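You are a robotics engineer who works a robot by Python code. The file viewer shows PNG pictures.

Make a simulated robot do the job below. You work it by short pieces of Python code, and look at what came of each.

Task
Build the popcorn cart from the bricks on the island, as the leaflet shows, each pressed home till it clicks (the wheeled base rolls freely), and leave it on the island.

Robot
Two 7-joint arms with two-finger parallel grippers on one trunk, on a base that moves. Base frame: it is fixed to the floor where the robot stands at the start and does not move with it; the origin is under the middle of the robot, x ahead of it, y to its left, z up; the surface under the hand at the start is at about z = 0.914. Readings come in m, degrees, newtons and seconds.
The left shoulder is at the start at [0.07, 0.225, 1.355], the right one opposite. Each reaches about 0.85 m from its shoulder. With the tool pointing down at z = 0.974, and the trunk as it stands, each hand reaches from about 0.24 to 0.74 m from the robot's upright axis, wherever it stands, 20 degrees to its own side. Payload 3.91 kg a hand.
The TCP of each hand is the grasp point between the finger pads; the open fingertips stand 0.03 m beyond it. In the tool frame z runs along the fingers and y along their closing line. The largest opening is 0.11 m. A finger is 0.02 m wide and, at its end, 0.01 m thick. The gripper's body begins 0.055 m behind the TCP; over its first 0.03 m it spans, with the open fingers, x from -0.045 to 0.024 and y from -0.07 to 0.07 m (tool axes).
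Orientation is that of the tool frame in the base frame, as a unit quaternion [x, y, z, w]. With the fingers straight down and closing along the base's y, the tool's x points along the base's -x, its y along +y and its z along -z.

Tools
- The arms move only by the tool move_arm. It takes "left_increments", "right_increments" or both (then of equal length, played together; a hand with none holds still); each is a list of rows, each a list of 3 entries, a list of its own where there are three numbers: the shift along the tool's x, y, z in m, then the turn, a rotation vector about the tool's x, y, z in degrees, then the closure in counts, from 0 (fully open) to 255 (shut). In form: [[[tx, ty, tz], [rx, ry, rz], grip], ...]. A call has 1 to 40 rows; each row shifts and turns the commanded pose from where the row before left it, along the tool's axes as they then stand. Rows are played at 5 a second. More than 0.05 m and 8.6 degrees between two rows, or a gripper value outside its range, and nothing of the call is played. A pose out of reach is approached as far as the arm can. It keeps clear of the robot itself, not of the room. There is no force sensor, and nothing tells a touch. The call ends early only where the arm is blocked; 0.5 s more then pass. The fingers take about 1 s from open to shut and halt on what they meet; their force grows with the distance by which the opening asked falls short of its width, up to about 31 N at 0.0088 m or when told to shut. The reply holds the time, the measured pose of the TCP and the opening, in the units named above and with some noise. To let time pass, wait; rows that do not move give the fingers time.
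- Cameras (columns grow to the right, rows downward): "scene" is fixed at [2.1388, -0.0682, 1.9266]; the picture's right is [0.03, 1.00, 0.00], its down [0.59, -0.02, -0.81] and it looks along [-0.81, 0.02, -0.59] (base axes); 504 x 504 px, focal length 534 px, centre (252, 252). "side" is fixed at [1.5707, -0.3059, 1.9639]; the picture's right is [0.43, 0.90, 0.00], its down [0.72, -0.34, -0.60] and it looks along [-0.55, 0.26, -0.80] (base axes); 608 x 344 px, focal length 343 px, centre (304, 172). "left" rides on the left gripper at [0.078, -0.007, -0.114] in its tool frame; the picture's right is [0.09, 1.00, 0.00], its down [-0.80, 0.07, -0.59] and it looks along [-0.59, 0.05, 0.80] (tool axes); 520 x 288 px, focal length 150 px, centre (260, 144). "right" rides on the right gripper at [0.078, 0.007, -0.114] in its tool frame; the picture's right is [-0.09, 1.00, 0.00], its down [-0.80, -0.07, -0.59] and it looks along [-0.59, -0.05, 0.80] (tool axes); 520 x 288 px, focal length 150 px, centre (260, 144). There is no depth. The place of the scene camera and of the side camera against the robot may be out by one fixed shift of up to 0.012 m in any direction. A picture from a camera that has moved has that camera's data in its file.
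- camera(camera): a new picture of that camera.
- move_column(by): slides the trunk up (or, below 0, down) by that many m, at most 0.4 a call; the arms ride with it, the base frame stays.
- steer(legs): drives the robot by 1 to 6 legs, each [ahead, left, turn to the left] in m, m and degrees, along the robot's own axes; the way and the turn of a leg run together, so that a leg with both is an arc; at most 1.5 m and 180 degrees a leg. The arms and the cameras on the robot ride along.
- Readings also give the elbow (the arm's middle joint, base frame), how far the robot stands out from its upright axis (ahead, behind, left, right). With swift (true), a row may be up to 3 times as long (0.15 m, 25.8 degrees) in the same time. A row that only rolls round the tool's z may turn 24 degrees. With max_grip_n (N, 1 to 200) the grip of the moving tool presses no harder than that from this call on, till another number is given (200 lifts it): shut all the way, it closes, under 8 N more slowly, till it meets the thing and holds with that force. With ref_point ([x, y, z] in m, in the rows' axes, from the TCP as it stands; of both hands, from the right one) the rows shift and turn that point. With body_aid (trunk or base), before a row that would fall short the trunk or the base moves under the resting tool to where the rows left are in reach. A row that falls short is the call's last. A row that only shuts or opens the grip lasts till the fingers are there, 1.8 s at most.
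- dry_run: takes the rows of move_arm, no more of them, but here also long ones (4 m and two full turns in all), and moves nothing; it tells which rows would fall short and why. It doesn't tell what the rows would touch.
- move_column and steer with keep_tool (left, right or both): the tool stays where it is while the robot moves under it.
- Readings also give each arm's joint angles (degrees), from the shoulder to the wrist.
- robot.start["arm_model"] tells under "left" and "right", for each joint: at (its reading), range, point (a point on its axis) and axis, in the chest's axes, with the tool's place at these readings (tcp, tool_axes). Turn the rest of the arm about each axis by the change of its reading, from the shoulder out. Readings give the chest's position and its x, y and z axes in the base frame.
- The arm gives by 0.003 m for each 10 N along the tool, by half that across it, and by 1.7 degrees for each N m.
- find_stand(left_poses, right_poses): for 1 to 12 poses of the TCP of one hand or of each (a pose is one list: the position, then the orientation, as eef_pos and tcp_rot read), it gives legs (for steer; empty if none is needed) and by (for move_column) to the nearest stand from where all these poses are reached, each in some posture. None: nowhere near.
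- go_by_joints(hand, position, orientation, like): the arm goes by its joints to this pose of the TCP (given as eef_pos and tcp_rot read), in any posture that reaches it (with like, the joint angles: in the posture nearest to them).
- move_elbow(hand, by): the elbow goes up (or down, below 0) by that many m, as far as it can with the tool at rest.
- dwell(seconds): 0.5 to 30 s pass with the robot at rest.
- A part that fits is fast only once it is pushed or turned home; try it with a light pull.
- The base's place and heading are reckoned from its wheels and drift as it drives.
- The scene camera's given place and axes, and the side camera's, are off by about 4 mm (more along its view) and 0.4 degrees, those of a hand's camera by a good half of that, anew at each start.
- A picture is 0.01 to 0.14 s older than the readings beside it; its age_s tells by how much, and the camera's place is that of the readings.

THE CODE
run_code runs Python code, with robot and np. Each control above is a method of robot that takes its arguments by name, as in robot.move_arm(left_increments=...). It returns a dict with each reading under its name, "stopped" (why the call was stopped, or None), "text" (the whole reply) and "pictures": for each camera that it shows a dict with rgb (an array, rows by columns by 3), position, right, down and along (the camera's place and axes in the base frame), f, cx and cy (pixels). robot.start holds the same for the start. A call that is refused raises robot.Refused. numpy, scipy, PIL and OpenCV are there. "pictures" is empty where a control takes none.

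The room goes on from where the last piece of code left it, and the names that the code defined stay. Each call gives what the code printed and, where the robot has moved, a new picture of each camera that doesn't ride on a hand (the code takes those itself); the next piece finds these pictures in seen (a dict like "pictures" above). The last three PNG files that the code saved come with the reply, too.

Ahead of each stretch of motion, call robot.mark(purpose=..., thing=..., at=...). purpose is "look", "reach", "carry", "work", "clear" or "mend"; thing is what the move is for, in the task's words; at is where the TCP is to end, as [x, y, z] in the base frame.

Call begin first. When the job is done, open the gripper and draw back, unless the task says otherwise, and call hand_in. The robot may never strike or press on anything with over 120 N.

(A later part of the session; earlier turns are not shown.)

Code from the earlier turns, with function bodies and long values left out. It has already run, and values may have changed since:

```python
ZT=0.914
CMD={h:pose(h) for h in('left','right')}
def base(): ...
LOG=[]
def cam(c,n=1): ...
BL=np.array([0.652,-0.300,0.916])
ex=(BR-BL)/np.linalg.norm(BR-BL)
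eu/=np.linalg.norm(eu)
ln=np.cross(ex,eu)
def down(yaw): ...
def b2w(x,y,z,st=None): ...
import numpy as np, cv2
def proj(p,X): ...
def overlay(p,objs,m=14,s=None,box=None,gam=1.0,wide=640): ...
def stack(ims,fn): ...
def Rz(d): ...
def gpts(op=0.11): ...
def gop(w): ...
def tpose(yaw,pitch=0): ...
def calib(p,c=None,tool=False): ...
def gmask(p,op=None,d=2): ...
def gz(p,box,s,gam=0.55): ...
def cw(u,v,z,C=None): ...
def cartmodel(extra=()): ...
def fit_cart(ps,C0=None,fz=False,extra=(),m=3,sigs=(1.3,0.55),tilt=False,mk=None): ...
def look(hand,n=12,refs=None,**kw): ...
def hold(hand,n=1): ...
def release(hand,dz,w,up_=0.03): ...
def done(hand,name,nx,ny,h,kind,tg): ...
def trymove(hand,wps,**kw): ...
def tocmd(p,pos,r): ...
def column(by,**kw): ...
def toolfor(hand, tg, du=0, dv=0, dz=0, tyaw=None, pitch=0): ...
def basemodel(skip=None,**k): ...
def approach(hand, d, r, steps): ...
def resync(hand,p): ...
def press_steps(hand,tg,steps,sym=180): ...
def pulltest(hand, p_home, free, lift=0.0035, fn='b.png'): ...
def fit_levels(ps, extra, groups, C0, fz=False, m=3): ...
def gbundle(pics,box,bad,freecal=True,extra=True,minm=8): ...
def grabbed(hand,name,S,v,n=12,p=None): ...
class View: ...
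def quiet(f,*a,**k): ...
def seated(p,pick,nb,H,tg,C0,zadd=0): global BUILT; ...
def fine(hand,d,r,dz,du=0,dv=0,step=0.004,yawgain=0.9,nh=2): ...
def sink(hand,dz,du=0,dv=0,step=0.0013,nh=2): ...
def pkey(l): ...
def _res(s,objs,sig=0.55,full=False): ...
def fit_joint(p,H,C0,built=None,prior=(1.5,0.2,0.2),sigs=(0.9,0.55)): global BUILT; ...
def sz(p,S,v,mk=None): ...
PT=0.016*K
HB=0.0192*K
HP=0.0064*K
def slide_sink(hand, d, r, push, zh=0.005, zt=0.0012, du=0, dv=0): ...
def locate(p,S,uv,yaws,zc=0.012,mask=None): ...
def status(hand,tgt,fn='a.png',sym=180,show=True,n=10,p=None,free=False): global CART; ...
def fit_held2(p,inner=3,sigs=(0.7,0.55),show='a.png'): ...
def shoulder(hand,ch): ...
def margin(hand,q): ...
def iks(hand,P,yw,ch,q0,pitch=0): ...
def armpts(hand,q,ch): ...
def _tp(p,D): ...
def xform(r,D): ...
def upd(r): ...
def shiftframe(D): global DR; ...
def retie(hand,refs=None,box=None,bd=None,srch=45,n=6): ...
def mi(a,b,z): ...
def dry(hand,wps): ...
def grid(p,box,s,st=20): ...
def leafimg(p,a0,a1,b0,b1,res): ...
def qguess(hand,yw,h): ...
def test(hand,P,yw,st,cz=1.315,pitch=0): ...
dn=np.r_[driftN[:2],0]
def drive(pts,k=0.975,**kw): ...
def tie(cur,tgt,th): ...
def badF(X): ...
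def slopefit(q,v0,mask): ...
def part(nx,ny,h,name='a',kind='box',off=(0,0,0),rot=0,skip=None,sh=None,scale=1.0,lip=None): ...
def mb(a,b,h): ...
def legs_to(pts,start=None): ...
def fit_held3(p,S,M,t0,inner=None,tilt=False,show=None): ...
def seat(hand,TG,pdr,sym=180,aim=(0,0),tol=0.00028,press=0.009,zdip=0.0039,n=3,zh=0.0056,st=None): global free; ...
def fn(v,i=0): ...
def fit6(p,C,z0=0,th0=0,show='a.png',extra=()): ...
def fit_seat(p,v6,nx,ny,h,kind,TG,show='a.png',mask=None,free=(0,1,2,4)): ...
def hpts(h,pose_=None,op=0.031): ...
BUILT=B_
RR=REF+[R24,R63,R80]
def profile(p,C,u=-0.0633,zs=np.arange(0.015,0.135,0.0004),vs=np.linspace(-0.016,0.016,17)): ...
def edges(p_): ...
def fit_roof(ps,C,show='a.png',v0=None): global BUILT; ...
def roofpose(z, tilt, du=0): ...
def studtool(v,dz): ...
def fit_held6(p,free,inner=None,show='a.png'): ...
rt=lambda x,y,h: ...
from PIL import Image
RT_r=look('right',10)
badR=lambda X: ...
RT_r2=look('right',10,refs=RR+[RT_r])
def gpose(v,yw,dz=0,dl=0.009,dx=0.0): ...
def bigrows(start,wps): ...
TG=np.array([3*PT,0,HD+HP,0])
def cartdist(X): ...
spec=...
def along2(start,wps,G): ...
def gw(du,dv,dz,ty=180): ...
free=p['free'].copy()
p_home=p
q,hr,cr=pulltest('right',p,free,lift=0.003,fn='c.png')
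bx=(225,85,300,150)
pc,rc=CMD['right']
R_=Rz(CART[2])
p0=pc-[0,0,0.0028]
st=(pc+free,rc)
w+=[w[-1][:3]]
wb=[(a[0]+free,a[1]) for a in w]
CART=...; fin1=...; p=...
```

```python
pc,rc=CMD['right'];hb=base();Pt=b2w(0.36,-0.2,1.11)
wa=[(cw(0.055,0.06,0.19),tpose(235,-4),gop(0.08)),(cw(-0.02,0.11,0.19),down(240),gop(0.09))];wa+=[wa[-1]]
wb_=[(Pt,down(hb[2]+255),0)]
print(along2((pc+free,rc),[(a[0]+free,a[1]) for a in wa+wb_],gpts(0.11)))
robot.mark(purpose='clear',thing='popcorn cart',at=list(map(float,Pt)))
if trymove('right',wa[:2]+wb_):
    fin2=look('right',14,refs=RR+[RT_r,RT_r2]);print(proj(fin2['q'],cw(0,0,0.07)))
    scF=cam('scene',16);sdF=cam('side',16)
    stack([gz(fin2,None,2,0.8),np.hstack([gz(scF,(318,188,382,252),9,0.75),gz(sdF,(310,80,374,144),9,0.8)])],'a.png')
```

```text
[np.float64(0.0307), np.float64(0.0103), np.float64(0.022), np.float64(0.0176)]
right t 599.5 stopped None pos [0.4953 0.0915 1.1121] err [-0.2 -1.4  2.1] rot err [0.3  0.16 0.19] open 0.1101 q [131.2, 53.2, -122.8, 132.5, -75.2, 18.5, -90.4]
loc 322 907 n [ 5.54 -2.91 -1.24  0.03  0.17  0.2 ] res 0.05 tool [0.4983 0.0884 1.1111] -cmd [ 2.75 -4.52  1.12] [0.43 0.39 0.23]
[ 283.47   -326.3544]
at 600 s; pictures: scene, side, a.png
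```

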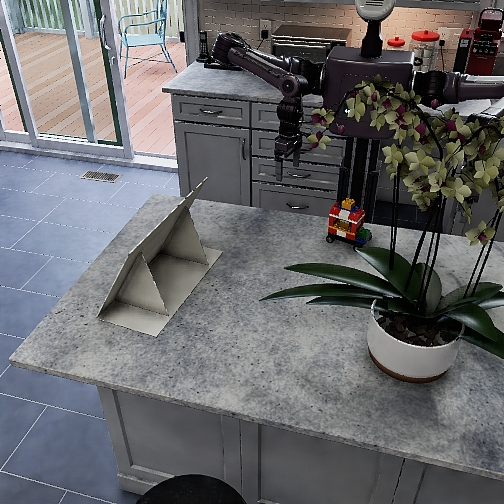

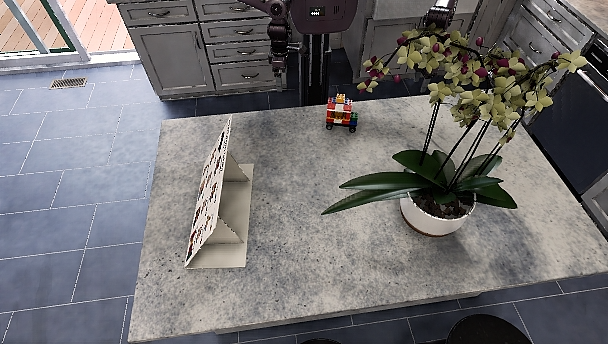

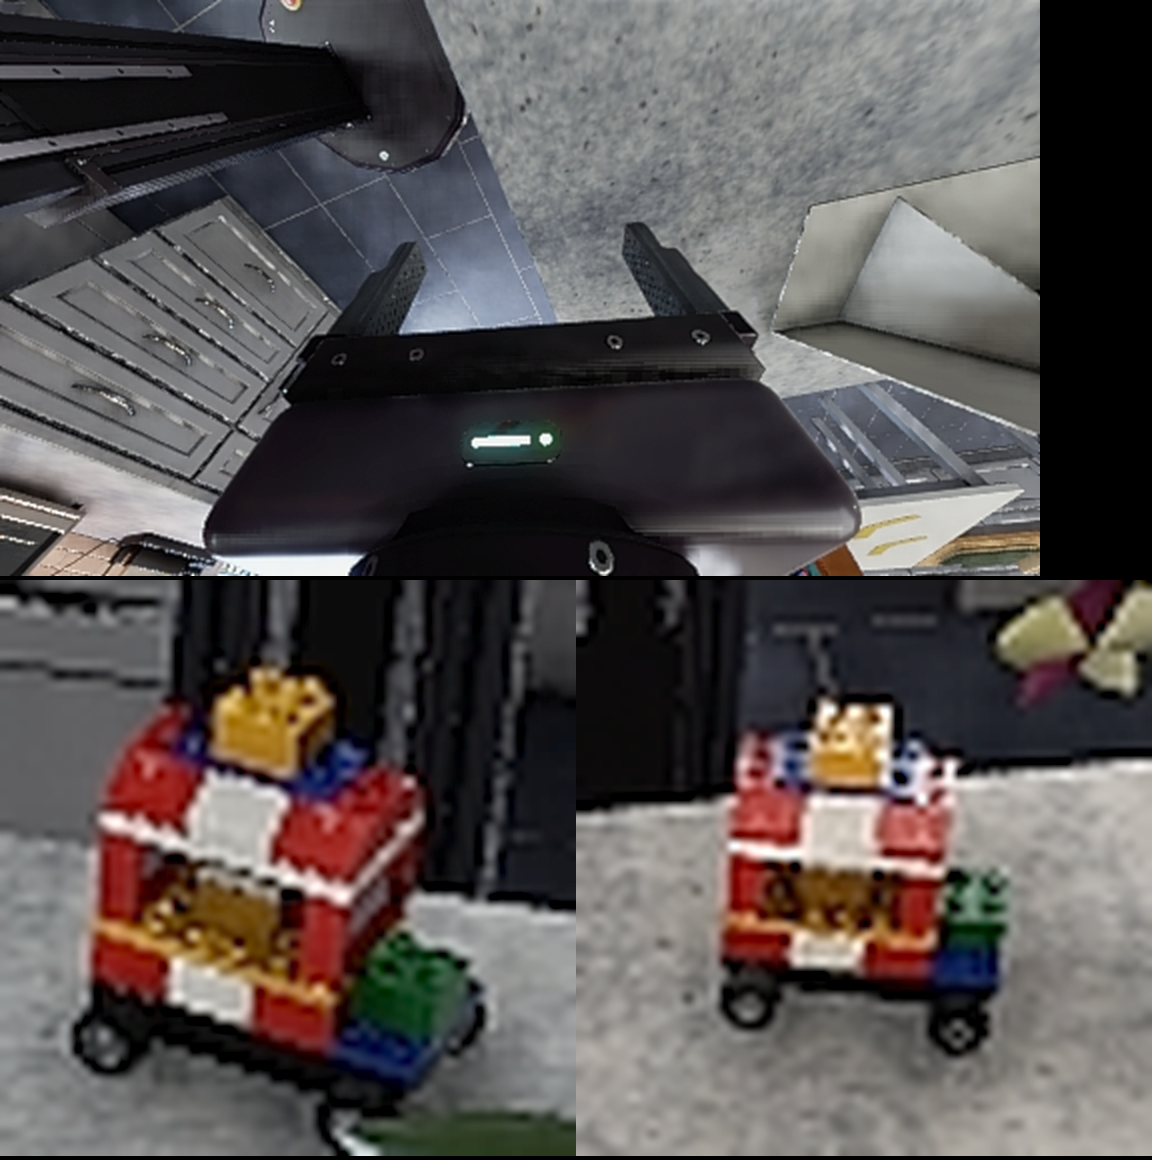

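```python
print(len(BUILT))
for b in BUILT: print(b[0],b[1],b[2],np.round(np.array(b[5])/[PT,PT,HP],2),b[6])
# height scans of the last parts in the close pictures
def scan(p,k,C):
    Sb=cartmodel();out=[]
    def fn(dz):
        S=[]
        for s in Sb:
            l=s['lab'][0]
            if l.startswith('p%d'%k) and not l[len('p%d'%k)].isdigit(): s=dict(s);s['V']=s['V']+[0,0,dz];s['P0']=s['P0']+[0,0,dz]
            S.append(s)
        return [(S,Rz(C[2]),np.r_[C[:2],ZT])]
    vw=View(p['q'],fn(0),m=3,mask=gmask(p,d=1))
    return [round(float(np.sqrt(np.mean(vw.res(fn(dz))**2))),2) for dz in(-0.002,-0.001,0,0.001,0.002,0.003)]
for k in (17,18,19): print(k,scan(fin1,k,CART))
s0=robot.start['pictures'];a=s0['scene']['rgb'].astype(float);b=scF['rgb'].astype(float);c=s0['side']['rgb'].astype(float);e=sdF['rgb'].astype(float)
df=lambda a,b:np.clip(cv2.GaussianBlur(np.abs(a/a.mean()-b/b.mean()).mean(2),(0,0),0.8)*400,0,255).astype(np.uint8)
D1=np.dstack([df(a,b)]*3);D2=np.dstack([df(c,e)]*3)
stack([np.hstack([a.astype(np.uint8),D1]),np.hstack([c.astype(np.uint8),D2])],'a.png')
import os;print([f for f in os.listdir('.') if f.endswith('.png')])
# leaflet, straightened from the best close picture
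best=[]
for p_ in LOG:
    if p_['cam'] in('left','right'):
        q_=p_.get('q') or calib(p_);X=BL+dn+0.3*ex+0.08*eu;v_=X-q_['position']
        if v_@q_['along']>0.05 and v_@ln<0:
            uv=proj(q_,X)
            if 10<uv[0]<510 and 10<uv[1]<280 and not gmask(p_)[int(uv[1]),int(uv[0])]: best.append((round(np.linalg.norm(v_)/max(0.2,-v_@ln/np.linalg.norm(v_)),3),p_['id']))
print(sorted(best)[:6])
```

```text
20
red 2 4 [-3.    0.    4.96] 0
white 2 4 [-1.    0.    4.96] 0
red 2 4 [1.   0.   4.96] 0
yellow 3 4 [0.5  0.   7.96] 0
yellow 3x4 3 4 [-2.5   0.    7.96] 0.0
blue 2x4 2 4 [3.   0.   4.96] 0.0
yellow 2x2 2 2 [-1.    0.    8.96] 0.0
white 2x2 plate 2 2 [-1.    0.   11.96] 0.0
red window 1 4 [1.5  0.   8.96] 0.0
red window 1 4 [-3.5   0.    8.96] 0.0
white roof 6 4 [-1.    0.   14.96] 0.0
red slope 2 2 [ 1.    1.   15.96] 90.0
red slope 2 2 [-3.    1.   15.96] 90.0
white slope 2 2 [-1.    1.   15.96] 90.0
red slope 2 2 [ 1.   -1.   15.96] -90.0
red slope 2 2 [-3.   -1.   15.96] -90.0
white slope 2 2 [-1.   -1.   15.96] -90.0
blue plate 2 4 [-1.    0.   18.96] 90.0
yellow brick 2 2 [-1.    0.   19.96] 0.0
green brick 2 2 [3.   0.   5.96] 0.0
17 [6.12, 6.1, 6.14, 6.2, 6.26, 6.4]
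18 [6.14, 6.13, 6.14, 6.14, 6.16, 6.17]
19 [6.15, 6.14, 6.14, 6.15, 6.15, 6.16]
['left0.png', 'r.png', 'a.png', 'c.png', 'side0.png', 'right0.png', 'l.png', 'scene0.png', 'b.png']
[(np.float64(0.279), 2), (np.float64(0.279), 3), (np.float64(0.396), 287), (np.float64(0.426), 142), (np.float64(0.432), 138), (np.float64(0.565), 19)]
at 600 s; pictures: a.png
```

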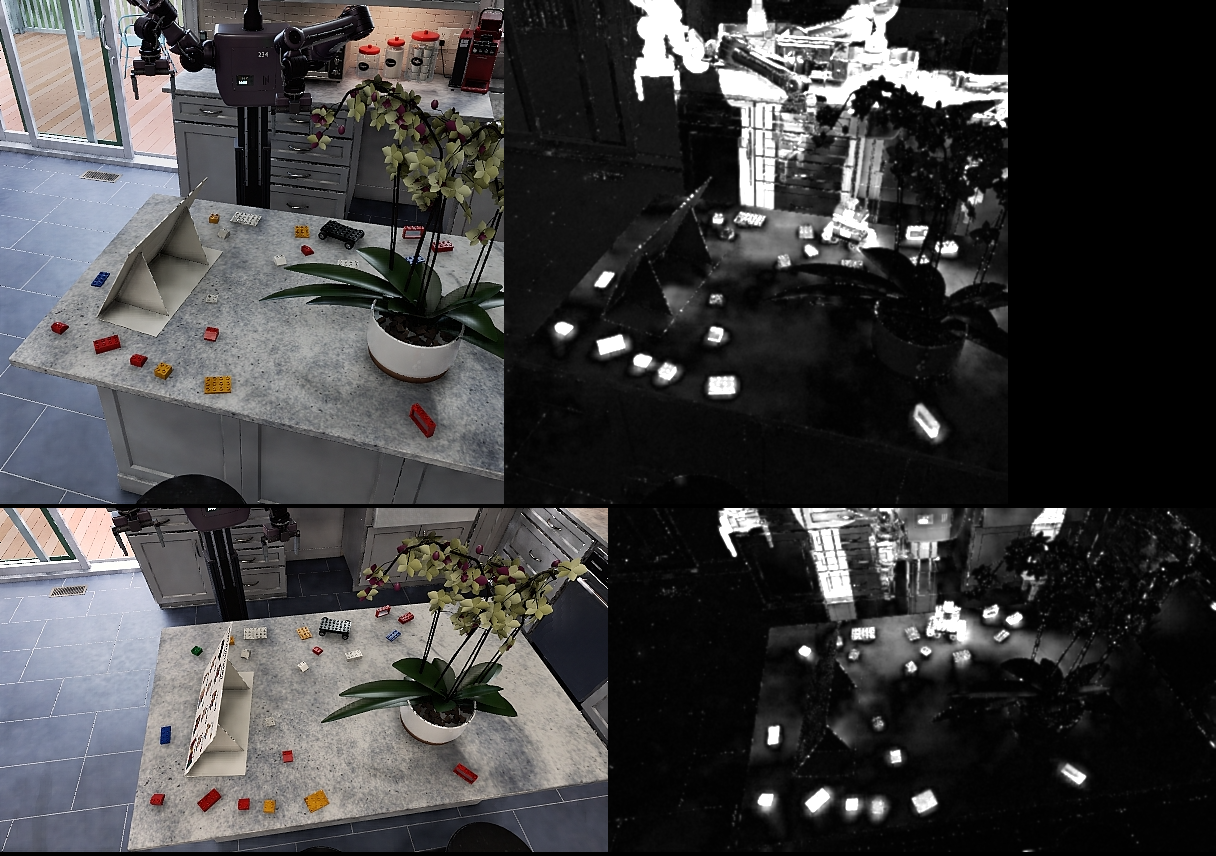

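```python
def unwarp(p_,dr,a0=0,a1=0.422,b0=0,b1=0.298,res=0.0003):
    q_=p_.get('q') or calib(p_)
    A,B=np.meshgrid(np.arange(a0,a1,res),np.arange(b1,b0,-res));X=BL+dr+A[...,None]*ex+B[...,None]*eu-q_['position']
    z=X@q_['along'];u=(X@q_['right'])/z*q_['f']+q_['cx']-0.5;v_=(X@q_['down'])/z*q_['f']+q_['cy']-0.5
    return cv2.remap(p_['rgb'],u.astype(np.float32),v_.astype(np.float32),cv2.INTER_LANCZOS4)
Image.fromarray(unwarp(LOG[3],np.zeros(3))).save('a.png')
Image.fromarray(unwarp(LOG[240],dn)).save('b.png')
```

```text
at 600 s; pictures: a.png, b.png
```

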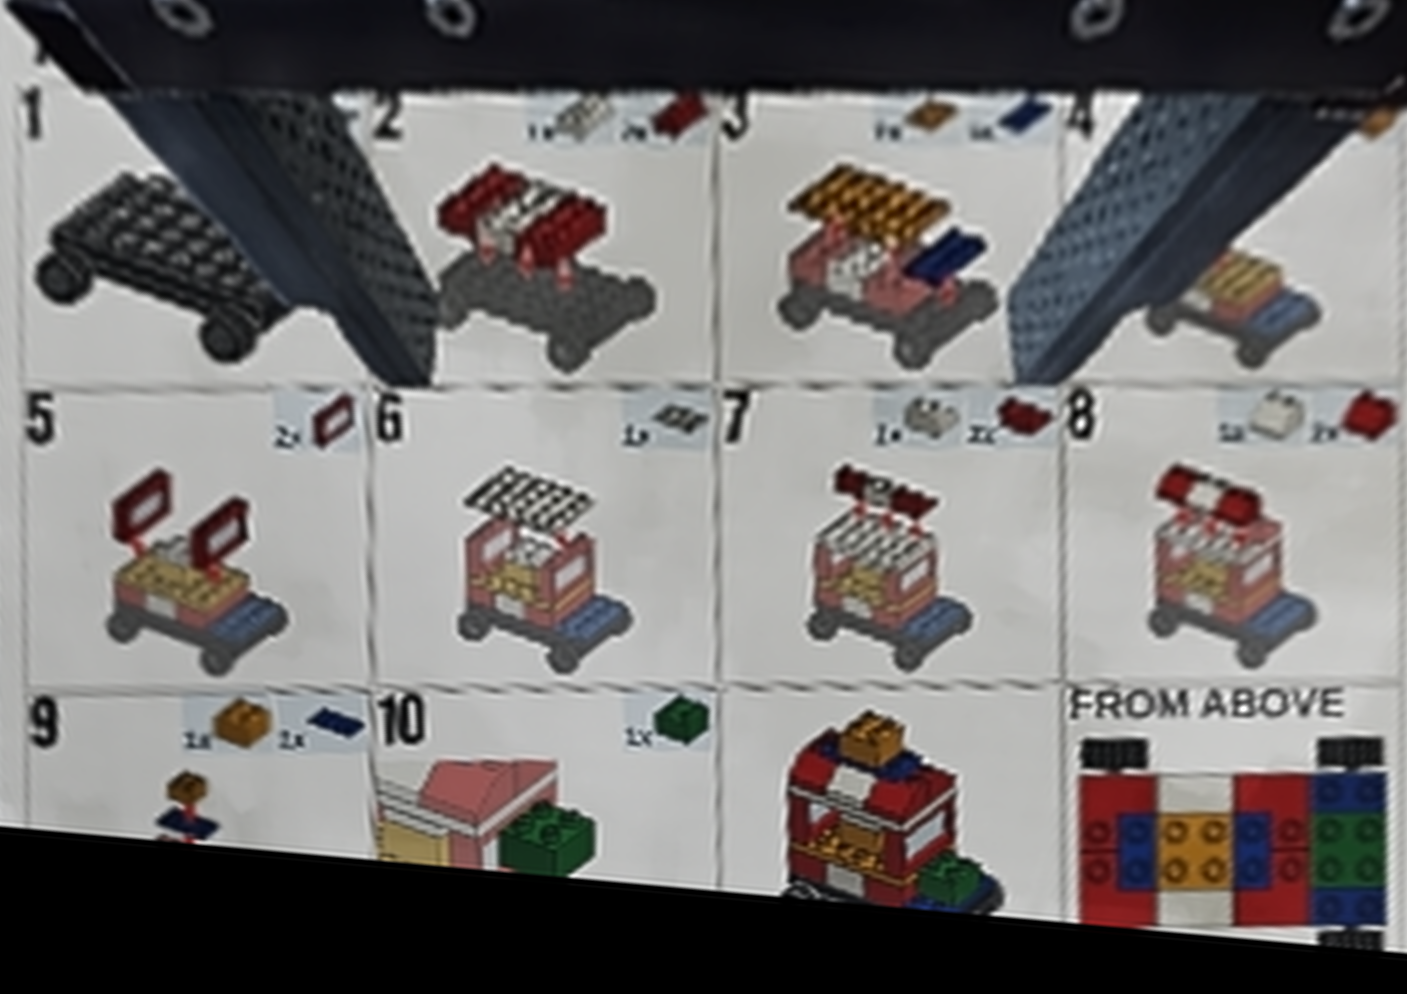

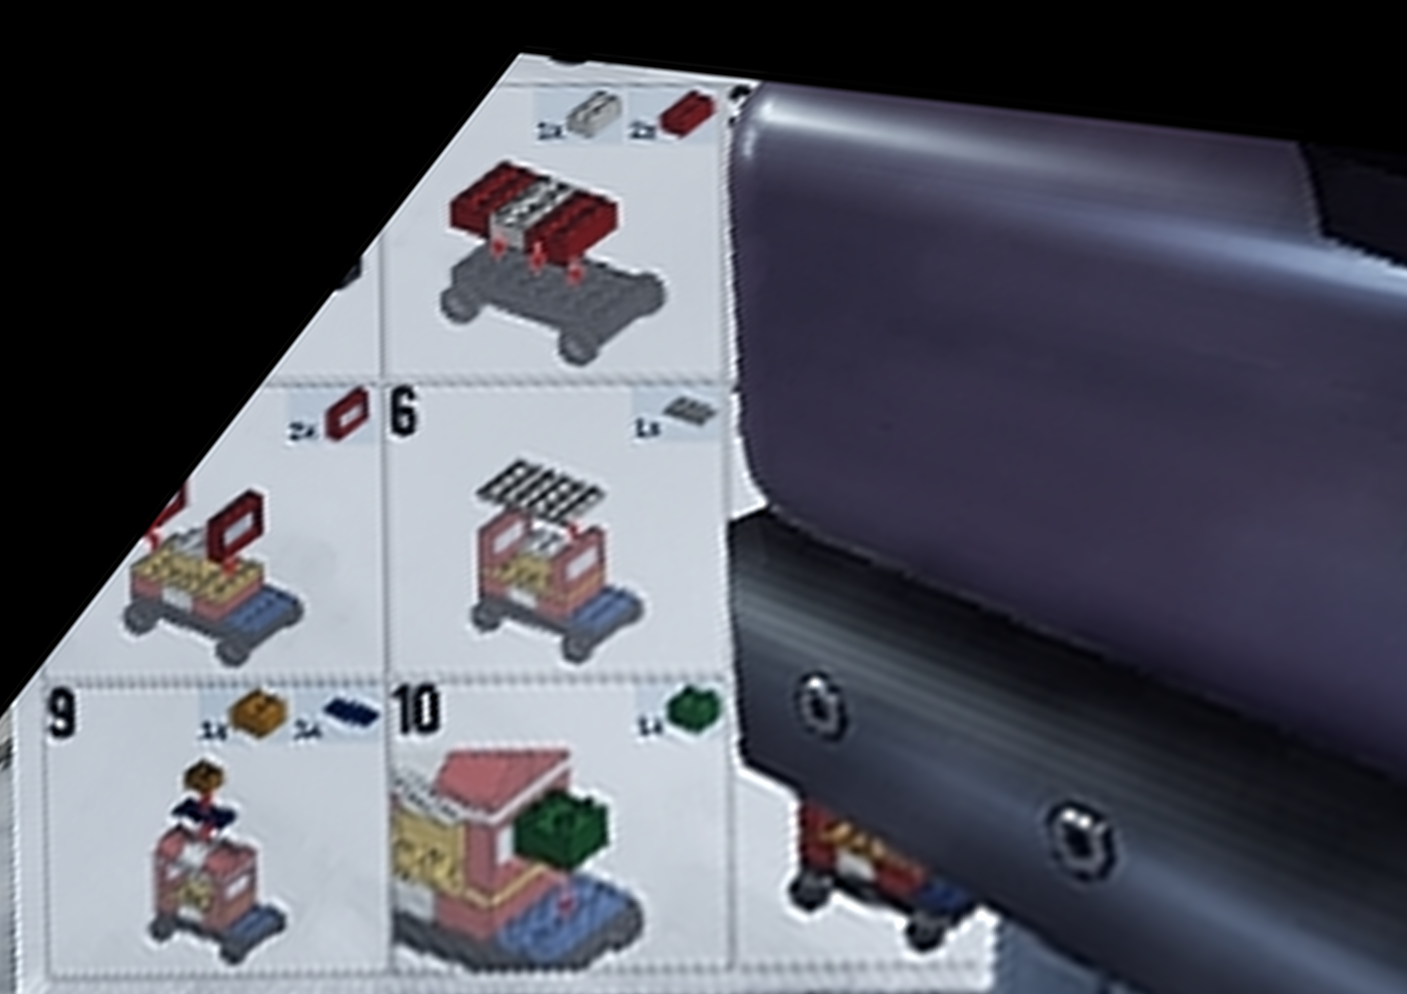

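Request:
hand_in()

```text
Handed in.
```

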